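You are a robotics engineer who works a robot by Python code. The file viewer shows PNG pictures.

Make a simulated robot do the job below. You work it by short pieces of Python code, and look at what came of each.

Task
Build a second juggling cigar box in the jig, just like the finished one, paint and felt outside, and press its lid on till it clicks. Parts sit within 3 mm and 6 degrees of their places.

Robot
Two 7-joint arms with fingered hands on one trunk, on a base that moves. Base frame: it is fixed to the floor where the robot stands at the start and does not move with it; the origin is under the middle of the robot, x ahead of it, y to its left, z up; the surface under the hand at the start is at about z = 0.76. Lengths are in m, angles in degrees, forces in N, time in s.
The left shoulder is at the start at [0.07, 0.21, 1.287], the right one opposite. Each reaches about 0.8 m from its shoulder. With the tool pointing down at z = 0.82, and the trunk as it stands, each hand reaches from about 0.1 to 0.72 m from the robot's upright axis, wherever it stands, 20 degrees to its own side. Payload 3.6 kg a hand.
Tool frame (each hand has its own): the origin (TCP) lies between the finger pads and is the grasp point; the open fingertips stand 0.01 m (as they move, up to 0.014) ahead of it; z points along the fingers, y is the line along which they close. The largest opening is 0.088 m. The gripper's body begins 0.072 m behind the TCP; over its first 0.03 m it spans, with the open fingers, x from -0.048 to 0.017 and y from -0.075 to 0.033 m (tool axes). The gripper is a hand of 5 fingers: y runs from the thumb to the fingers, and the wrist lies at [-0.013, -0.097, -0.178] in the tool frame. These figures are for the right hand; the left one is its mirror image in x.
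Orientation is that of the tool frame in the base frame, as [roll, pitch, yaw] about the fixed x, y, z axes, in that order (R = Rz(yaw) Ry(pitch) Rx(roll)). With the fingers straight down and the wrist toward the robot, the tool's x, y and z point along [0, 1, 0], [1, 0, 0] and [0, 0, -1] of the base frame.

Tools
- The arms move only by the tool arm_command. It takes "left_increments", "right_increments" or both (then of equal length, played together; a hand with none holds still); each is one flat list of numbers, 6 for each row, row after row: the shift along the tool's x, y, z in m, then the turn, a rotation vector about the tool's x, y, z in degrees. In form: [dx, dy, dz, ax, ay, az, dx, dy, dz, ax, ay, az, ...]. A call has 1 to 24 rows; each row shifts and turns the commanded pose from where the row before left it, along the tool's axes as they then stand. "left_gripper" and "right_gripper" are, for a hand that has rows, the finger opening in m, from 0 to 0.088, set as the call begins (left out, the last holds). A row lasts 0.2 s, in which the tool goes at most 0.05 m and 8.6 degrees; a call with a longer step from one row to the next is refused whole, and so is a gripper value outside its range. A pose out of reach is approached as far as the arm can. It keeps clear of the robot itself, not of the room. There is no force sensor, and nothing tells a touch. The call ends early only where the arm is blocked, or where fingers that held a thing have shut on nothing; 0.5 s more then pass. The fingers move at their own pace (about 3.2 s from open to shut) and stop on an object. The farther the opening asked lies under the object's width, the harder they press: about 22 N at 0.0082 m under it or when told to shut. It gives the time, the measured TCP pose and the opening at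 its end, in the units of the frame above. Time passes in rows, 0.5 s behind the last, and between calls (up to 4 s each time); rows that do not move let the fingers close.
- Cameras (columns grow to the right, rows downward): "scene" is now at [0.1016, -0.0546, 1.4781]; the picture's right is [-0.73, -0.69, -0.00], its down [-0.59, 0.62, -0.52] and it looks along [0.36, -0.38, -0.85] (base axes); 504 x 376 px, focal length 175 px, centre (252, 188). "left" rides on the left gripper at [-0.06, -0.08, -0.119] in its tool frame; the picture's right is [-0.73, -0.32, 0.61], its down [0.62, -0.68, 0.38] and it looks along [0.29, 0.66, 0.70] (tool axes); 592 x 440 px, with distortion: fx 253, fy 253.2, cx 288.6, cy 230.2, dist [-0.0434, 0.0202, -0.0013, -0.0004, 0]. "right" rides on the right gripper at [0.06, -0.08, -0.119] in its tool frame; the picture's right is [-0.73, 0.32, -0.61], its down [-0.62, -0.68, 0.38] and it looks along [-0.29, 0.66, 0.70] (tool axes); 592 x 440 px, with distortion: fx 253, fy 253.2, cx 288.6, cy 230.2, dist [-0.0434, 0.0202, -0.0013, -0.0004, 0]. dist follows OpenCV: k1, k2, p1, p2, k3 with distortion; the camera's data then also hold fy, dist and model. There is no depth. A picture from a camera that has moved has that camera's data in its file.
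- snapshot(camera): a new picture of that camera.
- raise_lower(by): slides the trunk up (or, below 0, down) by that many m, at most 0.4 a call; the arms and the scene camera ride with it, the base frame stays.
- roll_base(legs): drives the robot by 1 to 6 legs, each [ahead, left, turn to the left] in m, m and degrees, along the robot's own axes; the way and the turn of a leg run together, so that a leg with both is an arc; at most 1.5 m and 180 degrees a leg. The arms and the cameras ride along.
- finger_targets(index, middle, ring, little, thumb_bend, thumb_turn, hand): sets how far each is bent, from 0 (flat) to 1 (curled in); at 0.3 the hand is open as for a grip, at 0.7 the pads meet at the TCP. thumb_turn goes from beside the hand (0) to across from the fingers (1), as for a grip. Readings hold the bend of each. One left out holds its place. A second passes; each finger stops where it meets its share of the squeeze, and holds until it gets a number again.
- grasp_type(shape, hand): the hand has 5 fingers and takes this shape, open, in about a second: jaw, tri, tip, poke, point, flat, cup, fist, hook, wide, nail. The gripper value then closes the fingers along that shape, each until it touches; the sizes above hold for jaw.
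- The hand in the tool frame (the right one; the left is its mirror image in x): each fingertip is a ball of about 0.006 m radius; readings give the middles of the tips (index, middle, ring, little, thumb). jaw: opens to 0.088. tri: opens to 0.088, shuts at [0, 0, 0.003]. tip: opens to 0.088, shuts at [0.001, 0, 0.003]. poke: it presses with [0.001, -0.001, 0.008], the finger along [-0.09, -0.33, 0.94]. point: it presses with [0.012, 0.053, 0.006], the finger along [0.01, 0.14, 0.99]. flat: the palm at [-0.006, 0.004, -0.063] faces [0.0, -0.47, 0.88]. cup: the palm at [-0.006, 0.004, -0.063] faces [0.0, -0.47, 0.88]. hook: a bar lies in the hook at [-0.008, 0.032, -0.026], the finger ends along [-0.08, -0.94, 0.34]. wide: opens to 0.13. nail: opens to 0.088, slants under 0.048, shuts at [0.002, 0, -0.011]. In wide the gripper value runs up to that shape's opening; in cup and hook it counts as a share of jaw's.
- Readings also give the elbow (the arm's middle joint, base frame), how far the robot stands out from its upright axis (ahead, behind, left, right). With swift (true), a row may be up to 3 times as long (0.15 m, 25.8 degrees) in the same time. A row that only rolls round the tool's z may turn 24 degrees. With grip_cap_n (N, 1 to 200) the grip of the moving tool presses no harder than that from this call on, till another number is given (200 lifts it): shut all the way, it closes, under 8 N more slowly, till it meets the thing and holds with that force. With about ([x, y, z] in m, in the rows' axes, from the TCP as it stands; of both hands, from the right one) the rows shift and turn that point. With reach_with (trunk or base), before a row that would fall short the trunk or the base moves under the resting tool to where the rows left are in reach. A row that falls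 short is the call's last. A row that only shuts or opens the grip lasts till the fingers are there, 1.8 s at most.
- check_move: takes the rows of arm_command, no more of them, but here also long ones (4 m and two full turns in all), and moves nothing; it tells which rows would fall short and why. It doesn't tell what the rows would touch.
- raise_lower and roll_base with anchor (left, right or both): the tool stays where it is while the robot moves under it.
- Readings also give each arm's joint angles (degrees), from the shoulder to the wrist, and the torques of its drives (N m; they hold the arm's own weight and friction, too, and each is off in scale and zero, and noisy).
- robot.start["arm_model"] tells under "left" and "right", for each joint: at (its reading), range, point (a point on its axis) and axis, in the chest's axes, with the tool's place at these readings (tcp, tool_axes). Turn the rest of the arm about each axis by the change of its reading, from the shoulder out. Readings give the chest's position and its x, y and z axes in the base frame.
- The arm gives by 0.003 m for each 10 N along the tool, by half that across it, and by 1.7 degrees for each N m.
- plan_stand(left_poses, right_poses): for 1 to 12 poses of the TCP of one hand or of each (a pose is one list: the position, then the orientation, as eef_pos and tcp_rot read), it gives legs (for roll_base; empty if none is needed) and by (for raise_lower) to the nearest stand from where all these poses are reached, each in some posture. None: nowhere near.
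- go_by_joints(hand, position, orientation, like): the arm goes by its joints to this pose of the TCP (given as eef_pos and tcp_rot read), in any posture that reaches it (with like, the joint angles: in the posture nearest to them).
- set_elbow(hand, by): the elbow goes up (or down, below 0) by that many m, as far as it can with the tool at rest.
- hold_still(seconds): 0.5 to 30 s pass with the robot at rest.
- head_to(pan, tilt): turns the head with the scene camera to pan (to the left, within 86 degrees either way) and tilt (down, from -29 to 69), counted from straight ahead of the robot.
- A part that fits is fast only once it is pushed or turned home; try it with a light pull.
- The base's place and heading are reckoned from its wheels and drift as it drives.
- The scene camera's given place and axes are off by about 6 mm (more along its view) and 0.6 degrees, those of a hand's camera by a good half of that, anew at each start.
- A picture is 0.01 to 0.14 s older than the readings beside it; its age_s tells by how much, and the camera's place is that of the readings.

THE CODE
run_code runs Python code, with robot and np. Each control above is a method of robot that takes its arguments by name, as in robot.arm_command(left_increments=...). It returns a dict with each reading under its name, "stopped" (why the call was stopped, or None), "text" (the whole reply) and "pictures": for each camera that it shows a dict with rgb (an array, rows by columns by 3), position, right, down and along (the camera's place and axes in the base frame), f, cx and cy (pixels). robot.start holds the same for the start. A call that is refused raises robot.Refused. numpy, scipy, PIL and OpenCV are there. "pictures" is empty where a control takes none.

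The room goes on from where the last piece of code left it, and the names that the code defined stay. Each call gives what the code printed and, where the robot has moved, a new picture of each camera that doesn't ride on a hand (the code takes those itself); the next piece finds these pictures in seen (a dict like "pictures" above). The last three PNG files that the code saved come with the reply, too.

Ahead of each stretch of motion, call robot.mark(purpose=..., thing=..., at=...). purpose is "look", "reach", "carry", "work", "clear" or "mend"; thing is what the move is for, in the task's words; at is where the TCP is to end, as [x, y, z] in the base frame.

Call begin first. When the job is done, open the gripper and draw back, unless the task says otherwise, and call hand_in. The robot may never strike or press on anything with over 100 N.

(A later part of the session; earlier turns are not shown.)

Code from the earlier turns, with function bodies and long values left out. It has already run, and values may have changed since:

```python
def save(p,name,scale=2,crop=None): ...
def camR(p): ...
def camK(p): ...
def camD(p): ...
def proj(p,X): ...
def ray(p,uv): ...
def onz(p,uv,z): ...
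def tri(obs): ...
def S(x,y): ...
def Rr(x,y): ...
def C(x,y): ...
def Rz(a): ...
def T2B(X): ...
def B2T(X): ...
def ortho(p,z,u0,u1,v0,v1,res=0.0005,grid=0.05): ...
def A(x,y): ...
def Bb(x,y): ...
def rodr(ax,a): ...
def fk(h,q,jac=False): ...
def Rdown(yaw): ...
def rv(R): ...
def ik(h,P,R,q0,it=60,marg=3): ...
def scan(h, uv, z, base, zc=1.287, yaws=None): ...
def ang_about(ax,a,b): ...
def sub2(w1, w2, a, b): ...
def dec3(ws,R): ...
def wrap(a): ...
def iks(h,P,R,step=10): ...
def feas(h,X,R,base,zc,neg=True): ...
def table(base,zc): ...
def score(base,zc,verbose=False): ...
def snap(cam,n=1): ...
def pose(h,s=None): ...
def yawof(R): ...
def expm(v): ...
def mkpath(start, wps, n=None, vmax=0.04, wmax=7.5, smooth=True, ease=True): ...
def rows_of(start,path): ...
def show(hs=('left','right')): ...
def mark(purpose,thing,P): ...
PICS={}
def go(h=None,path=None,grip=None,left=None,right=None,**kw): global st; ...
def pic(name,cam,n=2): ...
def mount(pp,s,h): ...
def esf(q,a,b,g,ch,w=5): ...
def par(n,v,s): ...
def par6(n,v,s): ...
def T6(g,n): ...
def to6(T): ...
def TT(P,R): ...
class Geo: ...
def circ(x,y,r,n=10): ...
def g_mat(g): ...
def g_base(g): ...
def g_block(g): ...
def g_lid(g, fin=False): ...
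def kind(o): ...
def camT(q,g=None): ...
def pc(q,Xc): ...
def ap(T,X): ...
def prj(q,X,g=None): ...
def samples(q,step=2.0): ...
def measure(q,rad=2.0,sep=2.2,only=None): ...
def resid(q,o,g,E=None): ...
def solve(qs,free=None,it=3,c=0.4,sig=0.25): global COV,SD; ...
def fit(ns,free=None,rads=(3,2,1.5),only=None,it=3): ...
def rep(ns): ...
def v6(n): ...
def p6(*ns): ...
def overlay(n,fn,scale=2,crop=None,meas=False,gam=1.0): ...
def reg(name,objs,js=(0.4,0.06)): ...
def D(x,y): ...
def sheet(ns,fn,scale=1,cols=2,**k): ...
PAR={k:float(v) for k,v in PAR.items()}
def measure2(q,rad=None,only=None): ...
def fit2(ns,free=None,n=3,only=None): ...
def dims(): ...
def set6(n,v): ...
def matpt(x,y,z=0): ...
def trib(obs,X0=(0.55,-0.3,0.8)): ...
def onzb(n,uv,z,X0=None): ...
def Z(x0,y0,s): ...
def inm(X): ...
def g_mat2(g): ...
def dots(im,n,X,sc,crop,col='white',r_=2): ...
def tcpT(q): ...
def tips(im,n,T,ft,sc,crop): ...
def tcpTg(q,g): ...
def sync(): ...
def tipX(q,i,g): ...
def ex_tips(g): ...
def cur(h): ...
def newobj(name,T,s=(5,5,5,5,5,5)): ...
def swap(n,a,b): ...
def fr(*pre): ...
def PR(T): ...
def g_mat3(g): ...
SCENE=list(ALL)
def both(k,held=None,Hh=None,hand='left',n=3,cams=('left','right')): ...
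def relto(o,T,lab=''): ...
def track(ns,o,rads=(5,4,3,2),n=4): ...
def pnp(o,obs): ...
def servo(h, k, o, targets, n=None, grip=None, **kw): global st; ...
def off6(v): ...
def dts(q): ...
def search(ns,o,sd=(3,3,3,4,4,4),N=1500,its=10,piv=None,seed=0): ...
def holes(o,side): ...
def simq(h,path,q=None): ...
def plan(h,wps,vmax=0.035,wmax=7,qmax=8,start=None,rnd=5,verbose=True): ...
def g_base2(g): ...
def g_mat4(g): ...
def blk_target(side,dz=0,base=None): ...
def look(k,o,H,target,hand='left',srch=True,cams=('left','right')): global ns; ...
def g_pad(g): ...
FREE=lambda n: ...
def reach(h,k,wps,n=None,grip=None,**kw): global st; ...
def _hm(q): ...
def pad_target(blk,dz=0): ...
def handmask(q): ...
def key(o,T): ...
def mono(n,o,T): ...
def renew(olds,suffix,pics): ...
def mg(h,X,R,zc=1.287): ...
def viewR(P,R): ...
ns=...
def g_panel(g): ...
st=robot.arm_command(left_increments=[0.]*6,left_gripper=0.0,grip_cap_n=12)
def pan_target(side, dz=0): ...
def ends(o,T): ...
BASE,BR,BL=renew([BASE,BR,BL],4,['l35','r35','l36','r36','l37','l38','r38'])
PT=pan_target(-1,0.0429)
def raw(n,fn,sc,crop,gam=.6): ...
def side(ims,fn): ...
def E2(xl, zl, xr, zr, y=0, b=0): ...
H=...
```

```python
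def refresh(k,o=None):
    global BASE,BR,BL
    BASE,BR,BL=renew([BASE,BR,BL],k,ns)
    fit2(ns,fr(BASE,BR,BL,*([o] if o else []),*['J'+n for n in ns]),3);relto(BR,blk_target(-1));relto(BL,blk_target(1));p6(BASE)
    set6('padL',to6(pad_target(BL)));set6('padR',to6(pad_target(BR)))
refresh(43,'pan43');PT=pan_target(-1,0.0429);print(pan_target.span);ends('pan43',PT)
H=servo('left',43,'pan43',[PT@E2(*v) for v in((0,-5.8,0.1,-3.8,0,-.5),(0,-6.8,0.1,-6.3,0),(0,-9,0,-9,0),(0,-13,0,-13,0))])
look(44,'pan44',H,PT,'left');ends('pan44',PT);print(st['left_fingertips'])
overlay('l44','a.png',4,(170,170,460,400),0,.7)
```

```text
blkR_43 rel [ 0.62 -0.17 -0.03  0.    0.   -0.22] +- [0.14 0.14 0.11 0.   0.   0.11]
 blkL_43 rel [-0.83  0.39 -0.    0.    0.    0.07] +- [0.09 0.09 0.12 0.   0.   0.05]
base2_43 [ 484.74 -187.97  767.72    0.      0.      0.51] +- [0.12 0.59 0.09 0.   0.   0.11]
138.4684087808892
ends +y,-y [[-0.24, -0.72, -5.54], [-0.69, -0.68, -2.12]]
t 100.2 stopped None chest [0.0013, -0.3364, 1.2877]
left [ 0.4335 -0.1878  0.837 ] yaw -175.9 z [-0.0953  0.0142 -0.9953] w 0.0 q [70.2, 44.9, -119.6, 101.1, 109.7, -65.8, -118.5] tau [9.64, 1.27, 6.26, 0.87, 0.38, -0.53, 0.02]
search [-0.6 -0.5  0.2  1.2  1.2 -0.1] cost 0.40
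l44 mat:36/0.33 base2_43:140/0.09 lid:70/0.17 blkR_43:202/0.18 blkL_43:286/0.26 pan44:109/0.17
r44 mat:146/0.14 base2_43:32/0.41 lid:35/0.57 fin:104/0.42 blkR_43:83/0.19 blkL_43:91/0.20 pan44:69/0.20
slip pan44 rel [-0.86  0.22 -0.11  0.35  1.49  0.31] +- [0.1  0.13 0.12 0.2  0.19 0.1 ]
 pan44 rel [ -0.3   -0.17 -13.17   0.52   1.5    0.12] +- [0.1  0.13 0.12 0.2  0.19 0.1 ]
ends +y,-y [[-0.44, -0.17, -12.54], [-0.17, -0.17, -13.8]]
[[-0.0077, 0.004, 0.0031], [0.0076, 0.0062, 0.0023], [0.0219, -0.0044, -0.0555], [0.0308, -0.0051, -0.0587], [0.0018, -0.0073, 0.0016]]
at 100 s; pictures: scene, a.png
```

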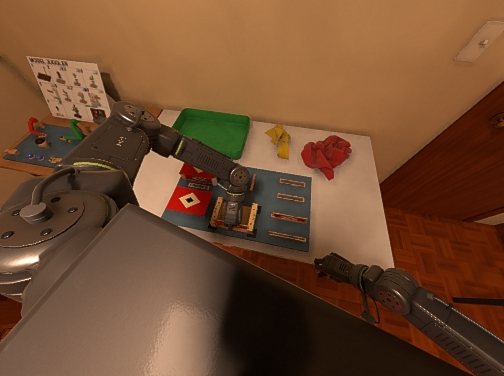

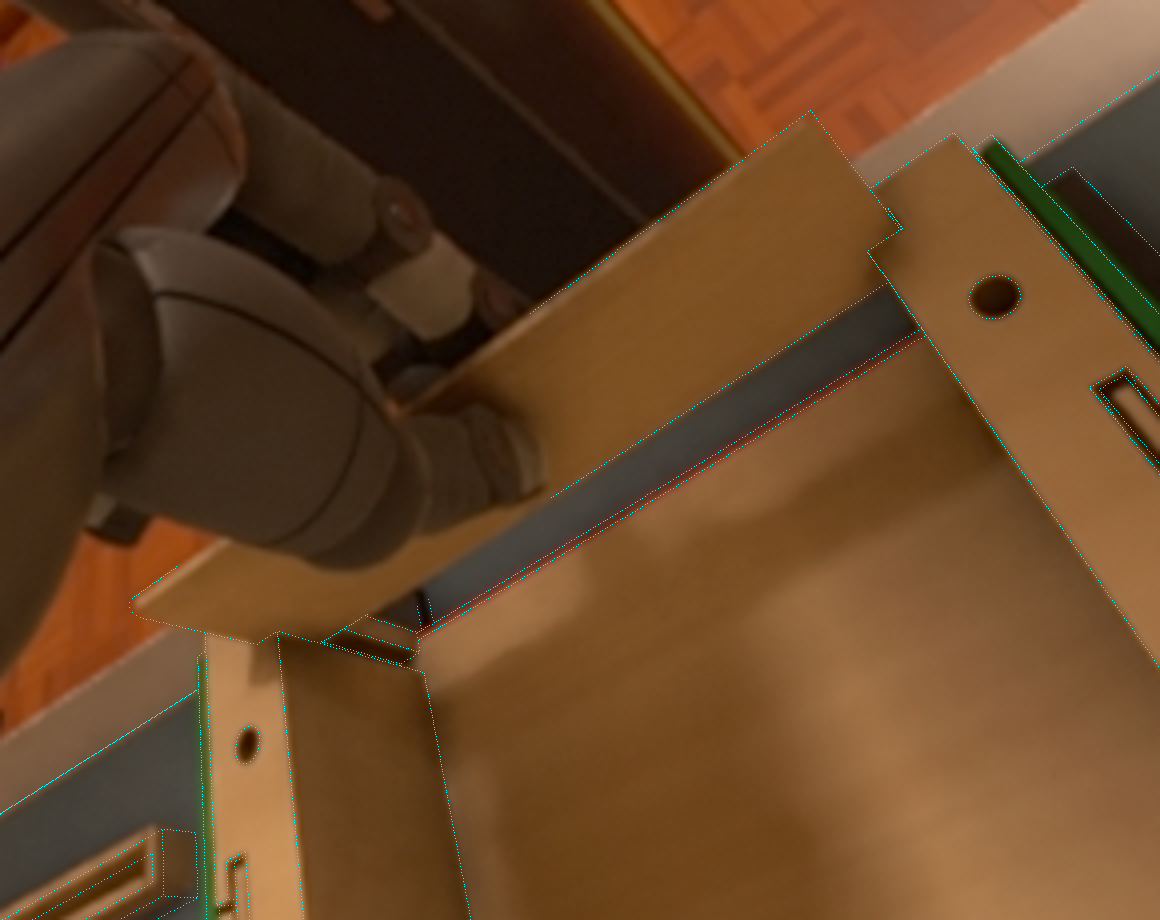

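```python
H=servo('left',44,'pan44',[PT@off6([-0.1,-0.1,z_,0.15,0.5,0]) for z_ in(-18,-25,-32,-38,-42.8)])
look(45,'pan45',H,PT,'left',False);ends('pan45',PT)
overlay('l45','a.png',3,(150,130,480,420),0,.7);overlay('r45','b.png',7,(280,35,390,170),0,.7)
```

```text
t 101.8 stopped None chest [0.0013, -0.3366, 1.2877]
left [ 0.4322 -0.1875  0.8068] yaw -175.9 z [-0.0723  0.0089 -0.9973] w 0.0 q [67.4, 42.5, -121.0, 97.0, 108.6, -62.2, -120.6] tau [10.28, 1.5, 5.44, 1.39, 0.35, -0.42, 0.1]
l45 mat:32/0.16 lid:68/0.37 blkR_43:206/0.24 blkL_43:317/0.59 pan45:80/0.14
r45 mat:144/0.16 base2_43:45/0.49 lid:34/0.64 fin:94/0.35 blkR_43:86/0.16 blkL_43:55/0.21 pan45:40/0.20
slip pan45 rel [-0.14  1.63 -0.25  0.99  2.71 -0.34] +- [0.15 0.65 0.22 0.4  0.29 0.26]
 pan45 rel [ -0.66   1.1  -42.84   1.13   3.02  -0.2 ] +- [0.15 0.65 0.22 0.4  0.29 0.26]
ends +y,-y [[-0.38, 1.09, -41.48], [-0.93, 1.11, -44.21]]
at 102 s; pictures: scene, a.png, b.png
```

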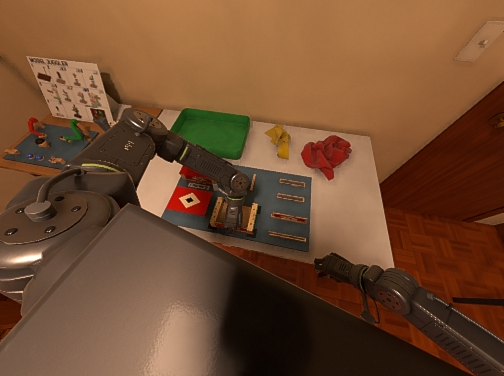

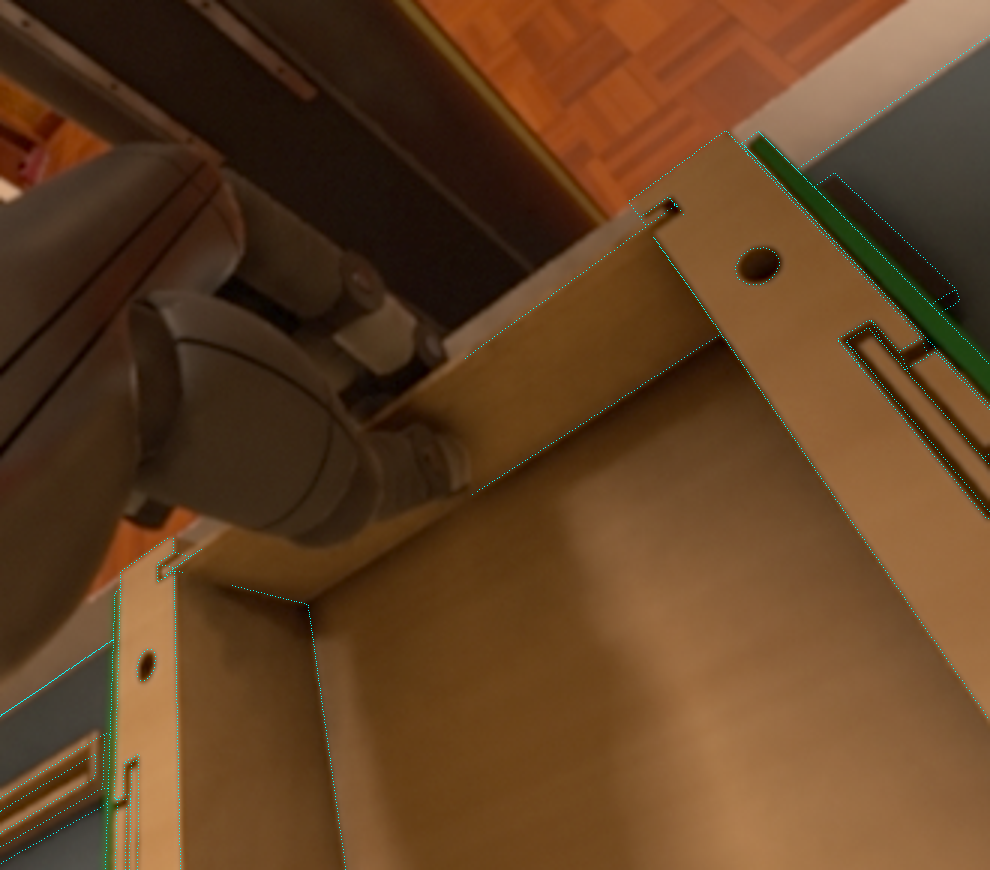

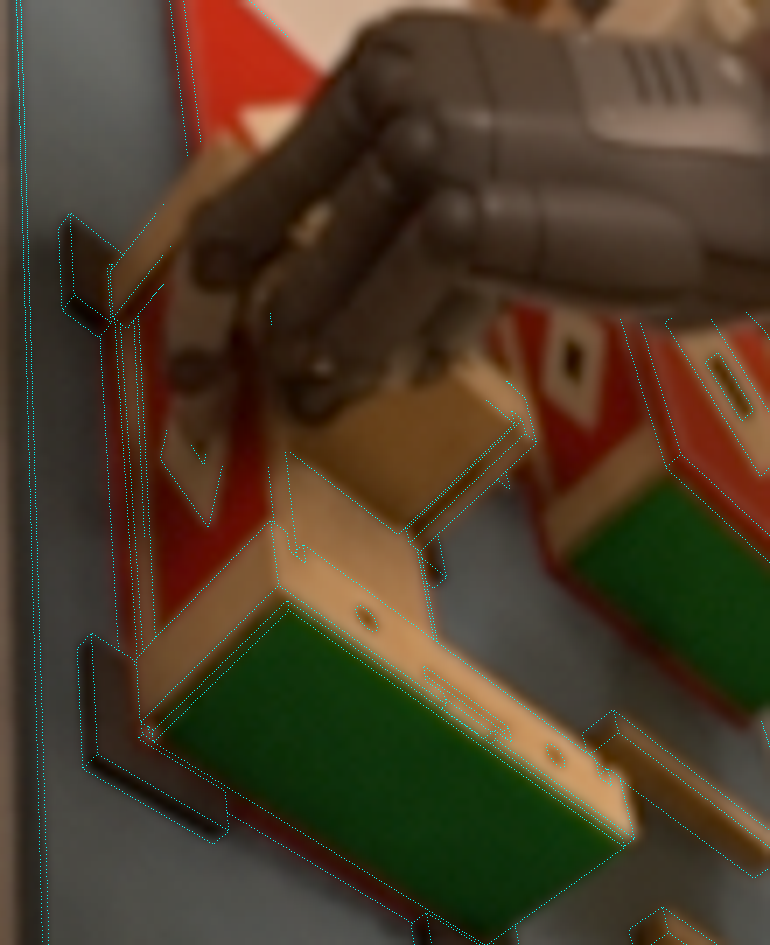

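```python
P0_,R0_=pose('left')
mark('clear','first side panel',P0_+[0,0,0.05])
st=robot.arm_command(left_increments=[0.]*6,left_gripper=0.022);show(['left'])
newobj('panN',pan_target(-1));SCENE.append('panN');SKIP=['pan2','padR','padL','panN']
TP=T6(PAR.get,'pan2');GP=ap(TP,[-0.0008,0.0,0.034])[0];RP=Rdown(-179.3)
P0_,R0_=pose('left')
pl=plan('left',[(P0_+[0,0,0.05],R0_),(P0_+[0.01,-0.04,0.066],R0_),(GP+[-0.01,0.03,0.068],RP),(GP+[0,0,0.040],RP)],qmax=7,rnd=4)
print(np.round(simq('left',pl+[(GP,RP)])[::2]))
ck=robot.check_move(left_increments=rows_of(pose('left'),pl+[(GP,RP)]))['text'];print(ck)
if ck.startswith('every'):
    mark('reach','second side panel',GP)
    go('left',pl);show(['left'])
    ns=both(46);fit(ns,fr('Jl46','Jr46'),rads=(4,3,2));fit2(ns,fr('Jl46','Jr46'));rep(ns);p6('Jl46','Jr46')
    overlay('l46','a.png',2,None,0,.8);overlay('r46','b.png',7,(280,35,390,170),0,.7)
```

```text
t 103.7 stopped None chest [0.0013, -0.3365, 1.2877]
left [ 0.4321 -0.1873  0.8069] yaw -175.9 z [-0.0723  0.0089 -0.9973] w 0.021 q [67.4, 42.5, -121.0, 97.0, 108.6, -62.2, -120.6] tau [9.44, 1.88, 5.54, 1.14, 0.43, -0.52, 0.09]
rows 11 q end [  69.    4. -110.   56.  119.  -77. -122.] min|q6| 62
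[[  67.   42. -121.   97.  109.  -62. -121.]
 [  74.   45. -120.  105.  110.  -66. -115.]
 [  75.   36. -116.   99.  114.  -68. -112.]
 [  74.   24. -113.   87.  116.  -71. -113.]
 [  73.   14. -111.   73.  118.  -74. -116.]
 [  69.    5. -111.   59.  119.  -76. -121.]
 [  63.   -0. -111.   45.  118.  -77. -128.]]
every row is in reach
left fingertips at the last pose, as now bent (base frame): [[0.329, -0.555, 0.797], [0.325, -0.57, 0.798], [0.341, -0.59, 0.848], [0.337, -0.599, 0.854], [0.358, -0.574, 0.798]]
t 106.5 stopped None chest [0.0016, -0.3393, 1.2865]
left [ 0.5246 -0.4086  0.8419] yaw -179.2 z [-0.      0.0035 -1.    ] w 0.021 q [70.2, 4.4, -113.2, 58.0, 121.2, -75.2, -121.8] tau [13.37, -1.02, 6.05, -0.1, 0.29, -0.42, 0.12]
l46 mat:188/0.57 base2_43:33/0.55 blkR_43:260/0.14
r46 mat:150/0.17 base2_43:38/0.46 lid:83/0.42 fin:135/0.40 blkR_43:86/0.13 blkL_43:110/0.20
    Jl46 [ 0.02 -0.01  0.5   0.12  0.12  0.  ] +- [0.17 0.15 0.13 0.03 0.05 0.04]
    Jr46 [-1.56  0.74 -0.18  0.11  0.03  0.11] +- [0.23 0.25 0.41 0.03 0.03 0.03]
at 107 s; pictures: scene, a.png, b.png
```

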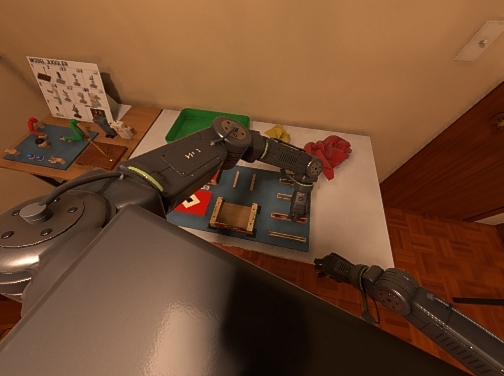

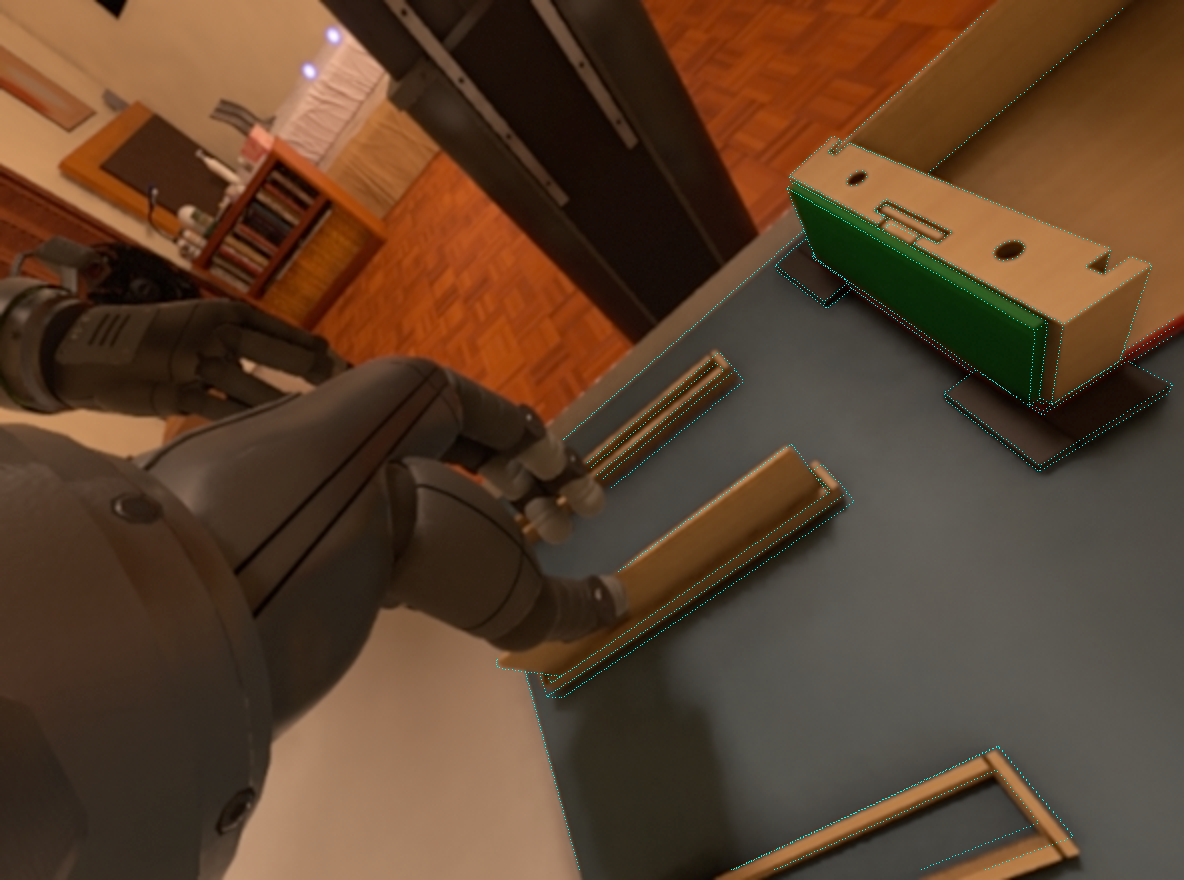

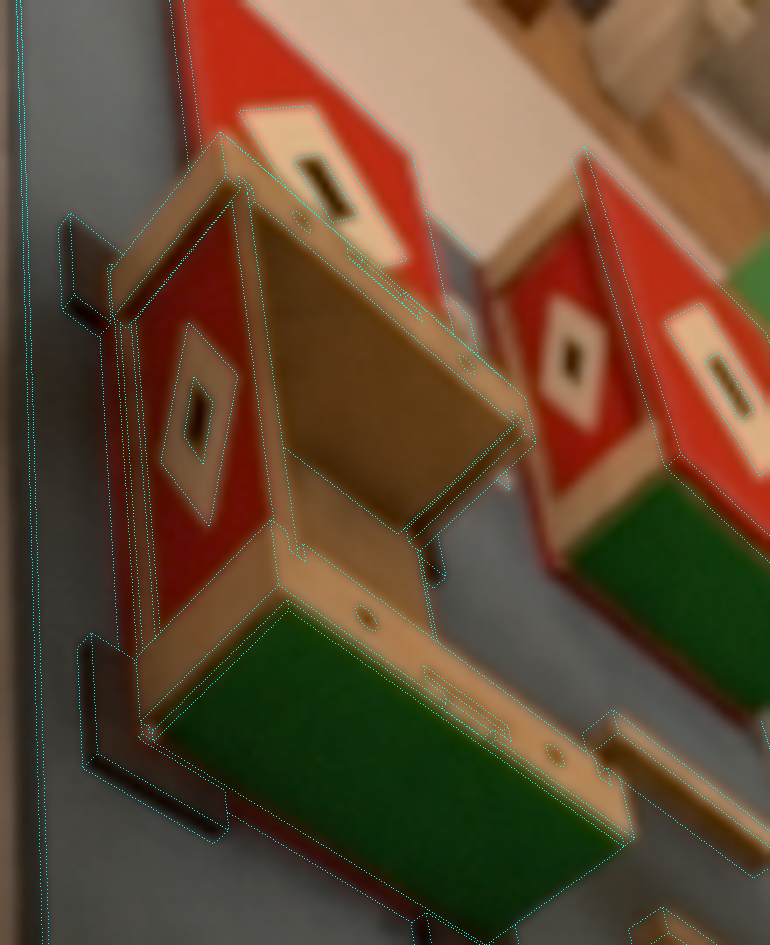

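```python
reach('left',46,[(GP,RP)],n=4)
st=robot.arm_command(left_increments=[0.]*6,left_gripper=0.0,grip_cap_n=12);show(['left']);print(st['left_fingertips'])
pic('l47','left',3);reg('l47',SCENE,js=(.7,.08));PICS['l47']['skip']=list(SKIP);fit(['l47'],fr('Jl47'),rads=(3,2));fit2(['l47'],fr('Jl47'))
overlay('l47','c.png',3,(190,170,460,400),0,.6)
SCENE.remove('pan2')
H=np.linalg.inv(tcpT(PICS['l47']))@TP
PT=pan_target(1,0.0429)
Pt,Rt=PR(PT@off6([0,0,16,0,0,0])@np.linalg.inv(H));print(Pt,yawof(Rt))
P0_,R0_=pose('left')
path=plan('left',[(P0_+[0,0,0.045],R0_),(P0_+[-0.003,0.02,0.095],Rdown(-160)),(np.array([0.515,-0.28,0.915]),Rdown(-90)),(Pt+[0,-0.005,0.04],Rdown(-8)),(Pt,Rt)],qmax=9,wmax=8,vmax=0.03,rnd=4)
print(np.round(simq('left',path)[::3]))
print(robot.check_move(left_increments=rows_of(pose('left'),path[1::2]+[path[-1]]))['text'])
```

```text
t 108.8 stopped None chest [0.0015, -0.3394, 1.2865]
left [ 0.5208 -0.406   0.8012] yaw -179.1 z [ 0.0053 -0.0034 -1.    ] w 0.021 q [64.5, 1.3, -112.8, 48.9, 119.0, -74.7, -126.7] tau [12.61, -2.14, 5.81, -0.22, 0.41, -0.65, 0.09]
t 110.7 stopped None chest [0.0013, -0.3394, 1.2865]
left [ 0.5205 -0.4063  0.801 ] yaw -179.3 z [ 0.0053 -0.0017 -1.    ] w 0.0 q [64.5, 1.2, -112.8, 48.8, 119.0, -74.8, -126.8] tau [13.26, -1.72, 5.37, -0.6, 0.19, -0.47, 0.08]
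[[-0.0063, 0.0042, 0.0039], [0.0058, 0.0046, 0.0028], [0.0212, -0.0054, -0.0504], [0.0297, -0.0067, -0.0566], [-0.0002, -0.0076, 0.0017]]
[ 0.5354 -0.1888  0.8662] 0.761654161131168
rows 30 q end [ 47.  60. -97. 127.   6. -75. 102.] min|q6| 17
[[  64.    1. -113.   49.  119.  -75. -127.]
 [  73.   12. -111.   70.  121.  -70. -111.]
 [  78.   26. -111.   88.  121.  -56.  -90.]
 [  81.   39. -117.  102.  114.  -38.  -68.]
 [  88.   46. -127.  113.  100.  -22.  -41.]
 [  92.   48. -133.  117.   80.  -16.  -14.]
 [  83.   57. -124.  122.   54.  -23.   13.]
 [  71.   63. -111.  126.   34.  -34.   39.]
 [  60.   66. -103.  131.   17.  -47.   64.]
 [  54.   65.  -98.  133.   10.  -65.   86.]
 [  47.   60.  -97.  127.    6.  -75.  102.]]
every row is in reach
left fingertips at the last pose, as now bent (base frame): [[0.436, -0.376, 0.862], [0.44, -0.365, 0.863], [0.435, -0.347, 0.917], [0.437, -0.339, 0.923], [0.427, -0.367, 0.864]]
at 111 s; pictures: scene, c.png
```

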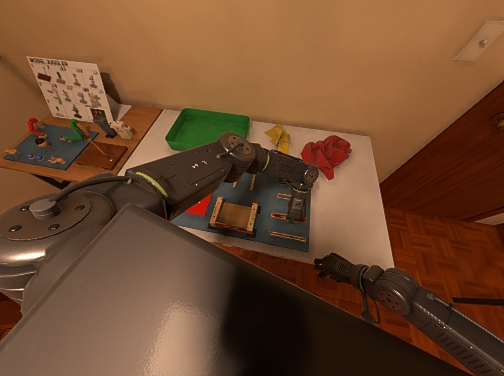

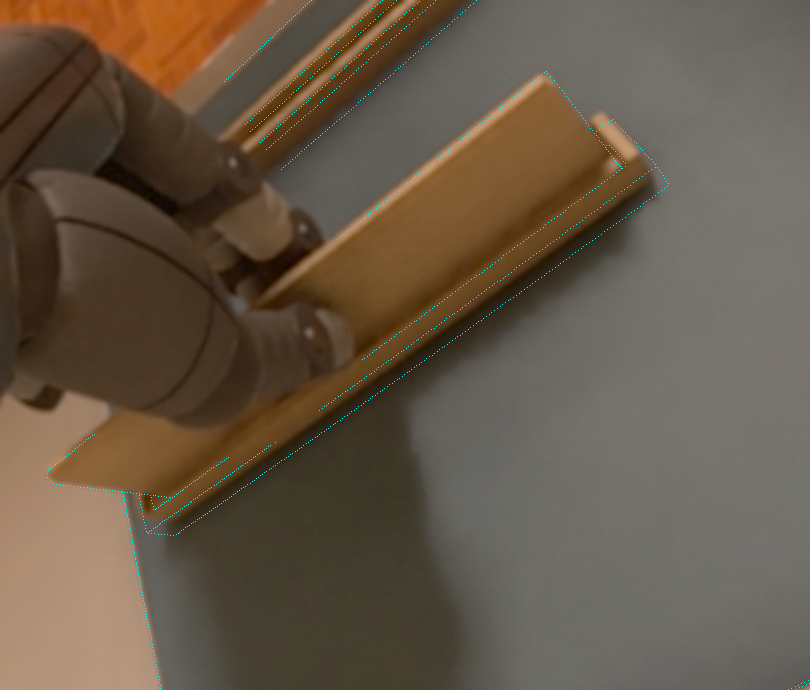

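```python
mark('carry','second side panel',PR(pan_target(1)@np.linalg.inv(H))[0])
go('left',path[:24]);show(['left'])
if st['stopped'] is None:
    go('left',path[24:]);show(['left']);print(st['left_fingertips'])
    look(48,'pan48',H,PT,'left');refresh(48,'pan48');PT=pan_target(1,0.0429);print(pan_target.span);ends('pan48',PT)
    overlay('l48','a.png',3,(150,100,520,440),1,.7);overlay('r48','b.png',7,(280,35,420,170),1,.7)
```

```text
t 116.1 stopped None chest [0.0015, -0.3369, 1.287]
left [ 0.5298 -0.2289  0.9099] yaw -41.2 z [ 0.0013 -0.0011 -1.    ] w 0.0 q [55.3, 66.3, -97.2, 130.6, 18.3, -47.9, 61.6] tau [6.76, 3.63, 6.94, 2.25, -0.41, 0.16, 0.12]
t 118.5 stopped None chest [0.0019, -0.3376, 1.2875]
left [ 0.5334 -0.1889  0.8668] yaw 0.8 z [-0.0122 -0.0037 -0.9999] w 0.0 q [43.1, 59.9, -92.7, 127.0, 5.4, -75.0, 100.4] tau [6.42, 4.27, 5.68, 2.06, -0.55, -0.18, 0.12]
[[-0.009, 0.0031, 0.0048], [0.008, 0.0062, 0.0032], [0.021, -0.0035, -0.0553], [0.0309, -0.0058, -0.0586], [0.0009, -0.007, 0.0018]]
search [ 0.5 -1.   1.7 -1.3 -4.3 -8.1] cost 0.41
l48 mat:321/0.29 base2_43:158/0.25 lid:266/0.19 blkR_43:251/0.16 blkL_43:207/0.29 pan48:123/0.11
r48 mat:156/0.14 base2_43:45/0.68 lid:83/0.16 fin:51/0.48 blkR_43:86/0.13 blkL_43:113/0.19 pan48:51/0.25
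slip pan48 rel [ 1.39 -1.45  0.37 -0.7  -4.02 -8.26] +- [0.11 0.12 0.2  0.17 0.15 0.08]
 pan48 rel [ 3.07 -1.29 16.63 -0.61 -4.12 -8.2 ] +- [0.11 0.12 0.2  0.17 0.15 0.08]
 blkR_48 rel [ 0.11 -0.   -0.26  0.    0.   -0.12] +- [0.09 0.06 0.1  0.   0.   0.04]
 blkL_48 rel [-0.18  0.15 -0.16  0.    0.   -0.42] +- [0.1  0.15 0.15 0.   0.   0.11]
base2_48 [ 484.67 -187.97  767.69    0.      0.      0.62] +- [0.1  0.7  0.09 0.   0.   0.11]
138.6144159874908
ends +y,-y [[12.92, -1.96, 15.97], [-6.97, -0.51, 17.34]]
at 119 s; pictures: scene, a.png, b.png
```

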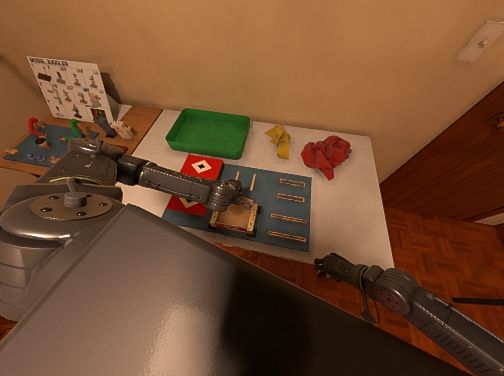

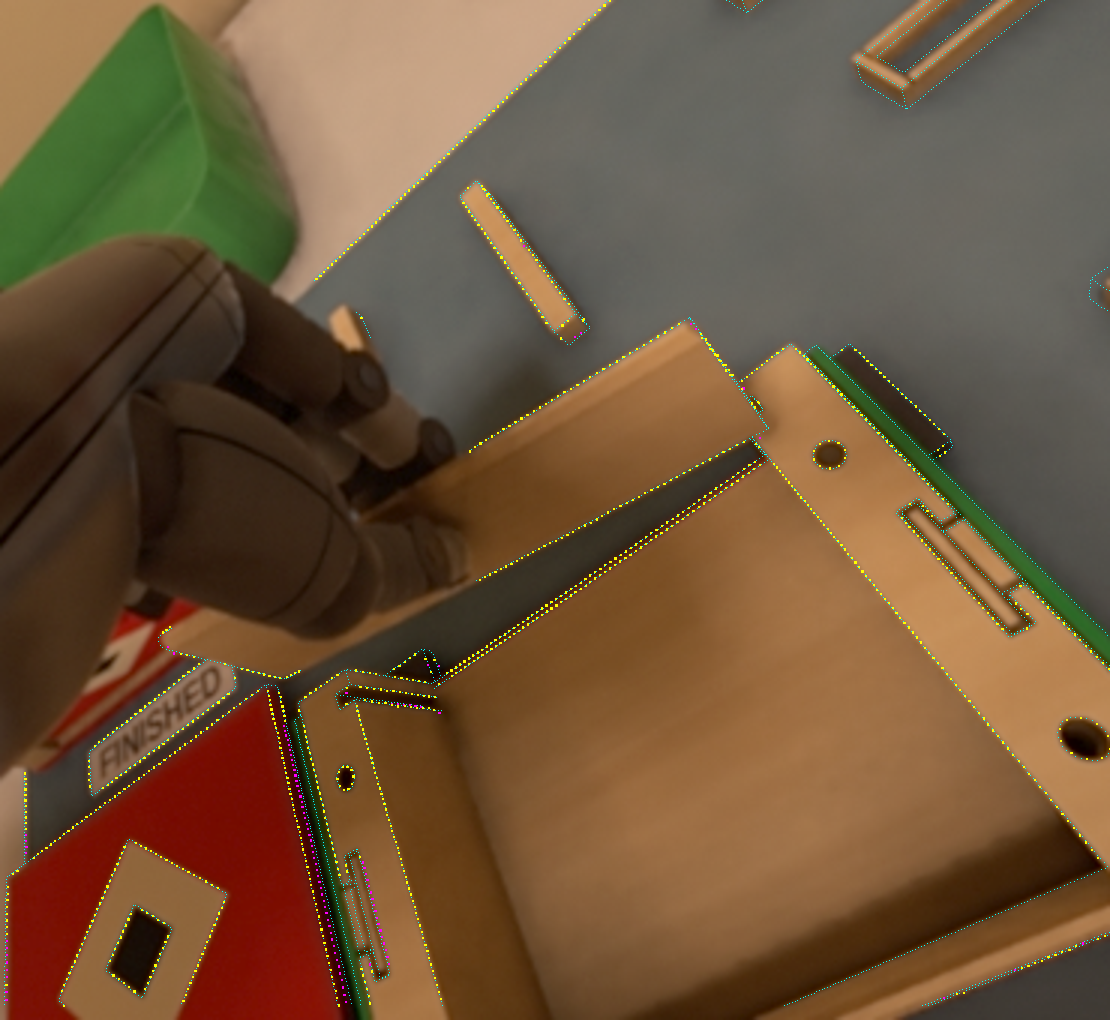

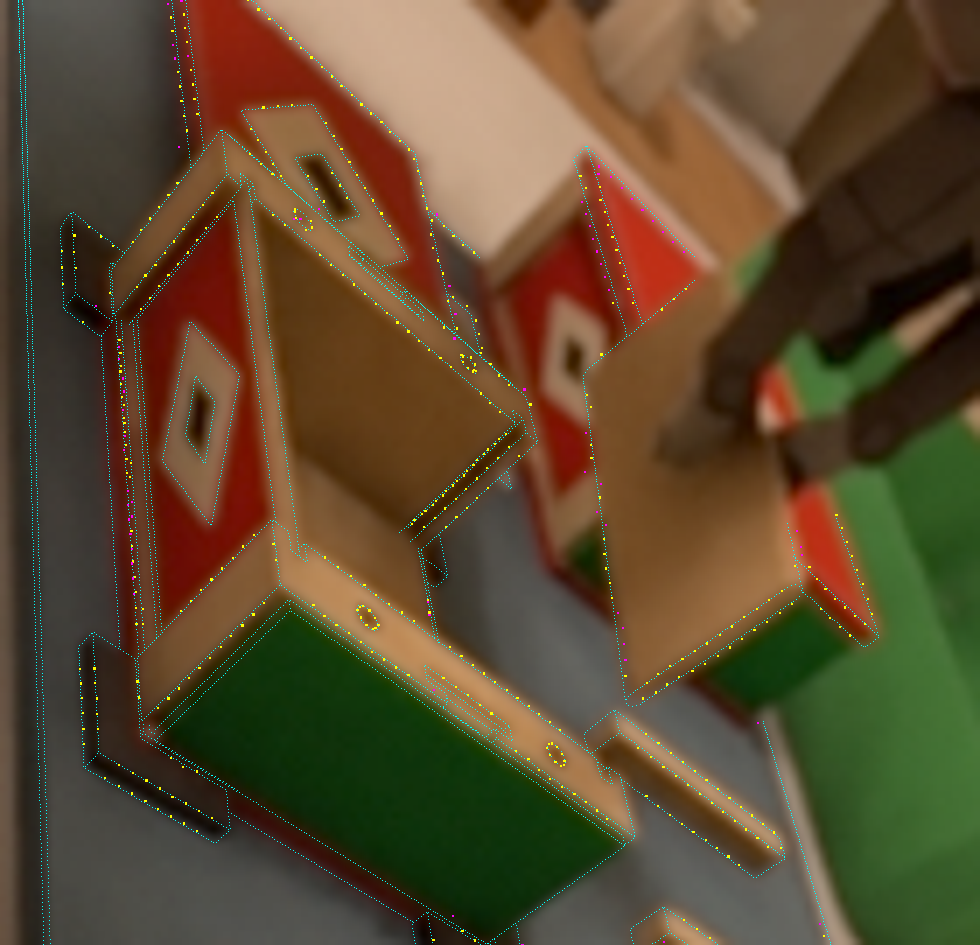

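```python
T0=tcpT(PICS['l48']);Hh=np.linalg.inv(T0)@T6(PAR.get,'pan48');tg=PT@E2(0,1.8,0,7,-1.3)
pth=mkpath(PR(T0),[PR(tg@np.linalg.inv(Hh))],n=5);print(np.round(simq('left',pth)[-1]))
ck=robot.check_move(left_increments=rows_of(PR(T0),pth))['text'];print(ck[:80])
if ck.startswith('every'):
    H=servo('left',48,'pan48',[tg],n=5)
    look(49,'pan49',H,PT,'left');ends('pan49',PT);print(st['left_fingertips'])
```

```text
[  81.   39. -143.  124.   12.  -81.  141.]
every row is in reach
left fingertips at the last pose, as now bent (base frame)
t 121.6 stopped None chest [0.0015, -0.337, 1.2868]
left [ 0.5346 -0.1903  0.8537] yaw 8.8 z [ 0.0642  0.0294 -0.9975] w 0.0 q [-20.1, 12.6, -13.5, 124.4, -20.4, -70.9, 41.9] tau [2.22, 0.9, 1.16, 4.1, -0.38, 0.56, 0.07]
search [ 0.5 -0.9 -0.7  0.1 -0.9  2.4] cost 0.40
l49 mat:352/0.40 base2_48:127/0.13 lid:227/0.17 blkR_48:267/0.16 blkL_48:157/0.13 pan49:139/0.19
r49 mat:151/0.14 base2_48:50/0.41 lid:81/0.38 fin:50/0.43 blkR_48:86/0.17 blkL_48:104/0.14 pan49:44/0.35
slip pan49 rel [ 0.61  0.13  0.76 -0.26 -0.83  2.66] +- [0.11 0.08 0.18 0.14 0.17 0.08]
 pan49 rel [ 0.96 -0.03  4.87 -2.68 -0.54  2.57] +- [0.11 0.08 0.18 0.14 0.17 0.08]
ends +y,-y [[-2.11, -0.17, 1.65], [4.04, 0.11, 8.09]]
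[[-0.0064, 0.0038, 0.0034], [0.0074, 0.0056, 0.0035], [0.021, -0.0035, -0.0553], [0.0309, -0.0058, -0.0586], [-0.0002, -0.007, 0.0023]]
at 122 s; pictures: scene
```

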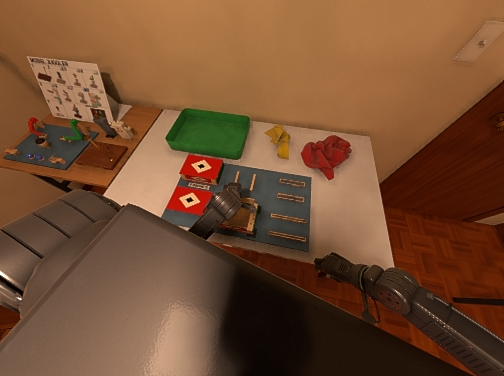

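```python
H=servo('left',49,'pan49',[PT@E2(*v) for v in((-0.8,1.3,1.8,6.8,-0.7,-.3),(0,0.3,0.2,5.2,-1.3),(0,-1.5,0,4.0,-1.4),(0,-3.3,0,3.2,-1.4))])
look(50,'pan50',H,PT,'left');ends('pan50',PT);print(st['left_fingertips'])
overlay('l50','a.png',4,(170,170,460,400),0,.7)
```

```text
t 122.7 stopped None chest [0.0018, -0.3369, 1.2868]
left [ 0.5338 -0.1886  0.849 ] yaw 6.0 z [ 0.0729  0.0235 -0.9971] w 0.0 q [-20.7, 14.3, -13.4, 123.8, -18.3, -68.2, 40.9] tau [2.64, 0.81, 1.41, 3.82, -0.44, 0.37, 0.04]
search [ 1.2 -1.1  1.5  0.4 -0.1 -0.2] cost 0.43
l50 mat:330/0.33 base2_48:134/0.14 lid:221/0.18 blkR_48:279/0.18 blkL_48:157/0.13 pan50:127/0.16
r50 mat:151/0.12 base2_48:46/0.36 lid:81/0.39 fin:52/0.44 blkR_48:83/0.16 blkL_48:99/0.14 pan50:43/0.33
slip pan50 rel [-0.02  0.06 -0.02  0.14  0.04  0.2 ] +- [0.11 0.08 0.19 0.14 0.17 0.08]
 pan50 rel [ 0.36 -1.28  0.31 -2.36 -0.11  0.14] +- [0.11 0.08 0.19 0.14 0.17 0.08]
ends +y,-y [[0.19, -1.34, -2.53], [0.53, -1.22, 3.14]]
[[-0.0064, 0.0038, 0.0034], [0.0074, 0.0056, 0.0035], [0.021, -0.0035, -0.0553], [0.0309, -0.0058, -0.0586], [-0.0002, -0.007, 0.0023]]
at 123 s; pictures: scene, a.png
```

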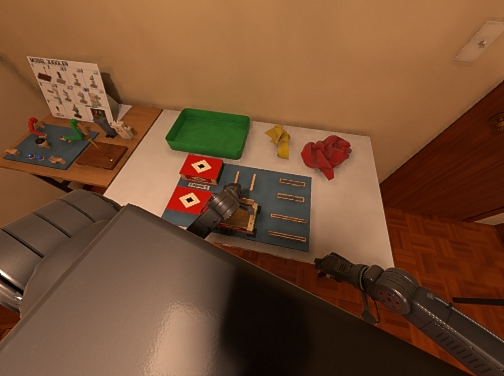

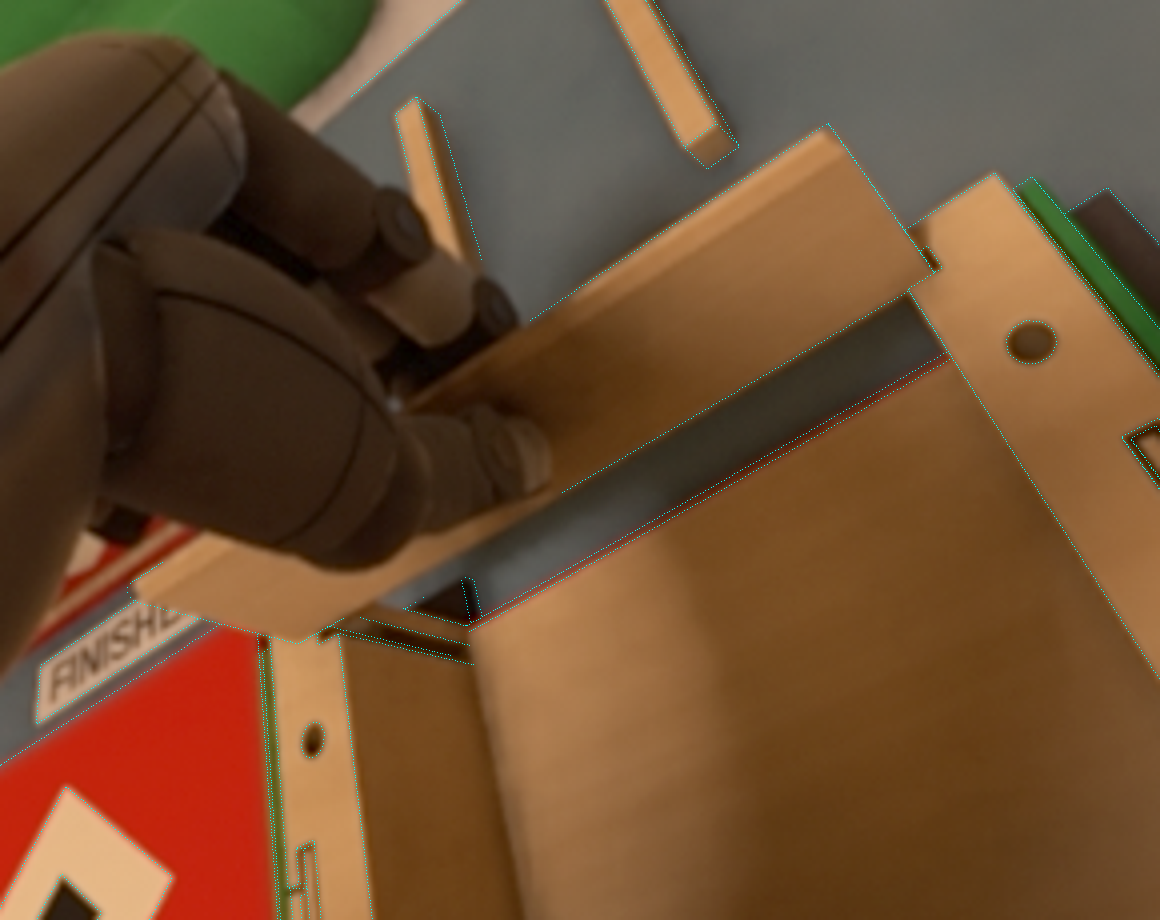

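```python
H=servo('left',50,'pan50',[PT@E2(*v) for v in((0,-3.5,0.2,2.4,-0.2),(0,-3.8,0,1.0,0.5),(0,-4,0,-1.0,0.5),(0,-4.5,0,-3.3,0.4),(0,-6,0,-5.8,0.2))])
look(51,'pan51',H,PT,'left');ends('pan51',PT);print(st['left_fingertips'])
overlay('l51','a.png',4,(170,170,460,400),0,.7)
```

```text
t 124.0 stopped None chest [0.0017, -0.3368, 1.2868]
left [ 0.5352 -0.1892  0.8445] yaw 6.4 z [ 0.0751 -0.0127 -0.9971] w 0.0 q [-21.4, 14.7, -12.4, 122.9, -16.6, -65.3, 41.8] tau [2.0, 2.14, 1.96, 3.79, -0.28, 0.6, 0.11]
search [ 0.2  1.1  0.8  0.4 -0.7 -0.5] cost 0.34
l51 mat:325/0.30 base2_48:135/0.12 lid:219/0.19 blkR_48:278/0.27 blkL_48:155/0.16 pan51:119/0.17
r51 mat:150/0.12 base2_48:42/0.37 lid:81/0.39 fin:48/0.52 blkR_48:86/0.15 blkL_48:93/0.14 pan51:38/0.20
slip pan51 rel [ 0.13  0.32 -0.58  0.69 -0.49  0.05] +- [0.1  0.11 0.18 0.18 0.17 0.08]
 pan51 rel [-0.4   0.2  -6.21  0.33 -0.27  0.16] +- [0.1  0.11 0.18 0.18 0.17 0.08]
ends +y,-y [[-0.59, 0.2, -5.81], [-0.21, 0.2, -6.6]]
[[-0.0064, 0.0038, 0.0034], [0.0074, 0.0056, 0.0035], [0.021, -0.0035, -0.0553], [0.0309, -0.0058, -0.0586], [-0.0002, -0.007, 0.0023]]
at 124 s; pictures: scene, a.png
```

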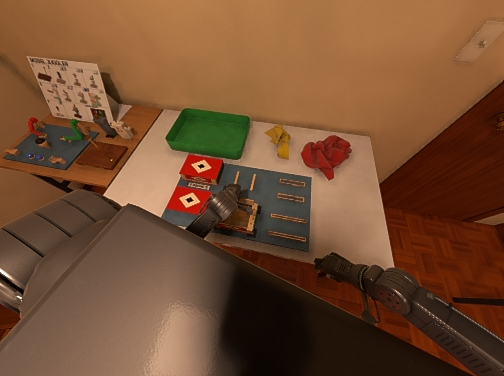

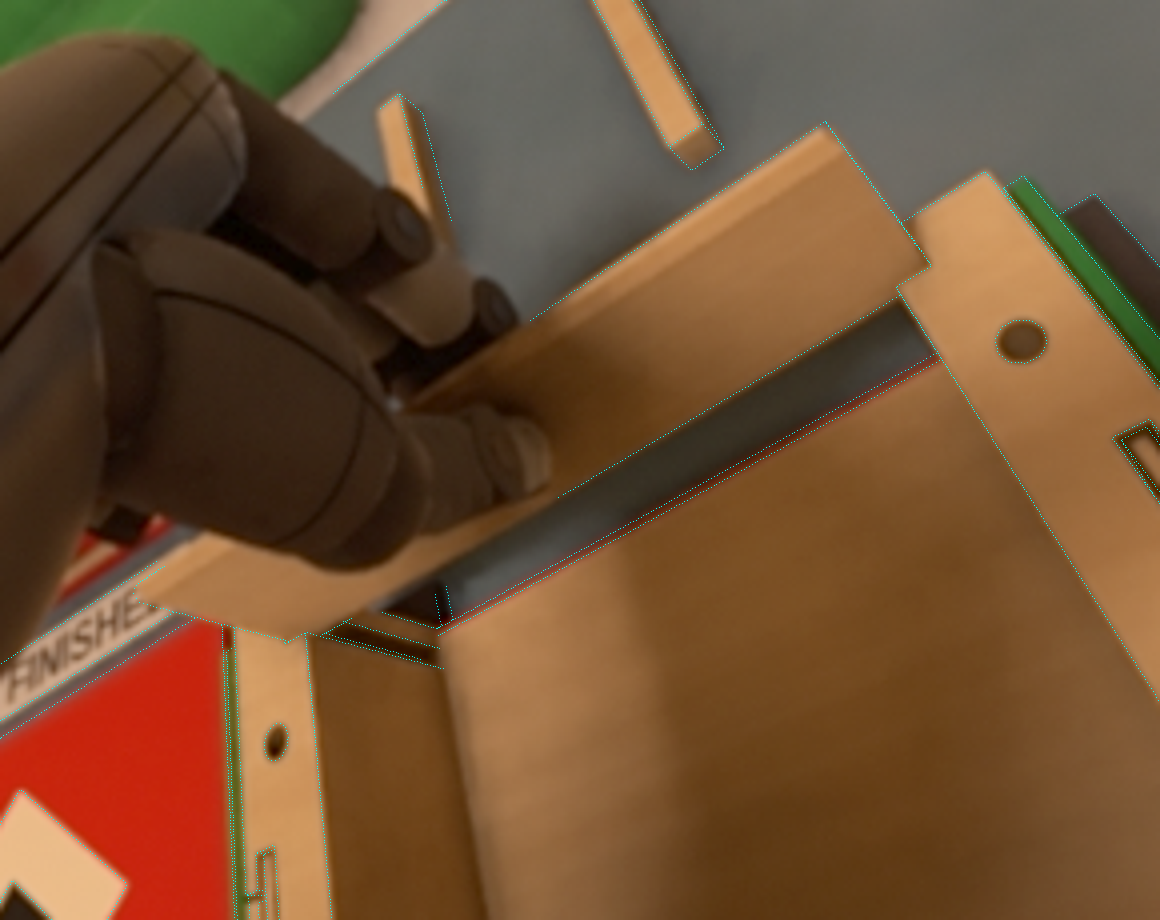

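```python
H=servo('left',51,'pan51',[PT@off6([-0.1,0.1,z_,0,0,0]) for z_ in(-9,-14,-20,-27,-33,-38.5,-42.7)])
look(52,'pan52',H,PT,'left',False);ends('pan52',PT)
overlay('l52','a.png',3,(150,130,480,420),0,.7)
if abs(to6(np.linalg.inv(PT)@T6(PAR.get,'pan52'))[2]+42.8)<1.5:
    mark('clear','second side panel',pose('left')[0]+[0,0,0.05])
    st=robot.arm_command(left_increments=[0.]*6,left_gripper=0.024);show(['left'])
    newobj('panF',pan_target(1));SCENE.append('panF');SKIP=['padR','padL','panN','panF']
    ns=both(53);fit2(ns,fr('Jl53','Jr53'));overlay('l53','b.png',2,None,0,.7)
p6('lid','fin','mat')
```

```text
t 125.8 stopped None chest [0.0018, -0.3369, 1.2868]
left [ 0.5348 -0.189   0.8074] yaw 6.4 z [ 0.0751 -0.0127 -0.9971] w 0.0 q [-21.7, 13.6, -12.7, 115.8, -18.7, -58.4, 44.0] tau [2.77, 0.98, 1.25, 3.62, -0.33, 0.55, 0.12]
l52 mat:258/0.56 lid:66/0.14 blkR_48:370/0.15 blkL_48:165/0.18 pan52:74/0.12
r52 mat:157/0.14 base2_48:35/0.48 lid:81/0.42 fin:31/0.29 blkR_48:90/0.13 blkL_48:75/0.13
slip pan52 rel [-0.55 -0.77 -0.11  0.47  0.04 -1.21] +- [2.36 1.32 4.12 1.78 1.67 1.32]
 pan52 rel [ -0.14  -0.62 -42.91   0.93  -0.3   -1.03] +- [2.36 1.32 4.12 1.78 1.67 1.32]
ends +y,-y [[1.1, -0.64, -41.8], [-1.38, -0.6, -44.03]]
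t 127.4 stopped None chest [0.0017, -0.3369, 1.2868]
left [ 0.535  -0.1889  0.8075] yaw 6.3 z [ 0.0804 -0.014  -0.9967] w 0.0226 q [-21.7, 13.6, -12.7, 115.8, -18.7, -58.4, 44.0] tau [2.42, 1.32, 1.31, 3.97, -0.32, 0.47, 0.06]
     lid [515.17  26.1  780.72   0.     0.     0.75] +- [0 0 0 0 0 0]
     fin [672.65  18.84 822.62   0.     0.     0.73] +- [0 0 0 0 0 0]
     mat [ 484.97 -188.27  767.58    0.      0.      0.65] +- [0 0 0 0 0 0]
at 127 s; pictures: scene, a.png, b.png
```

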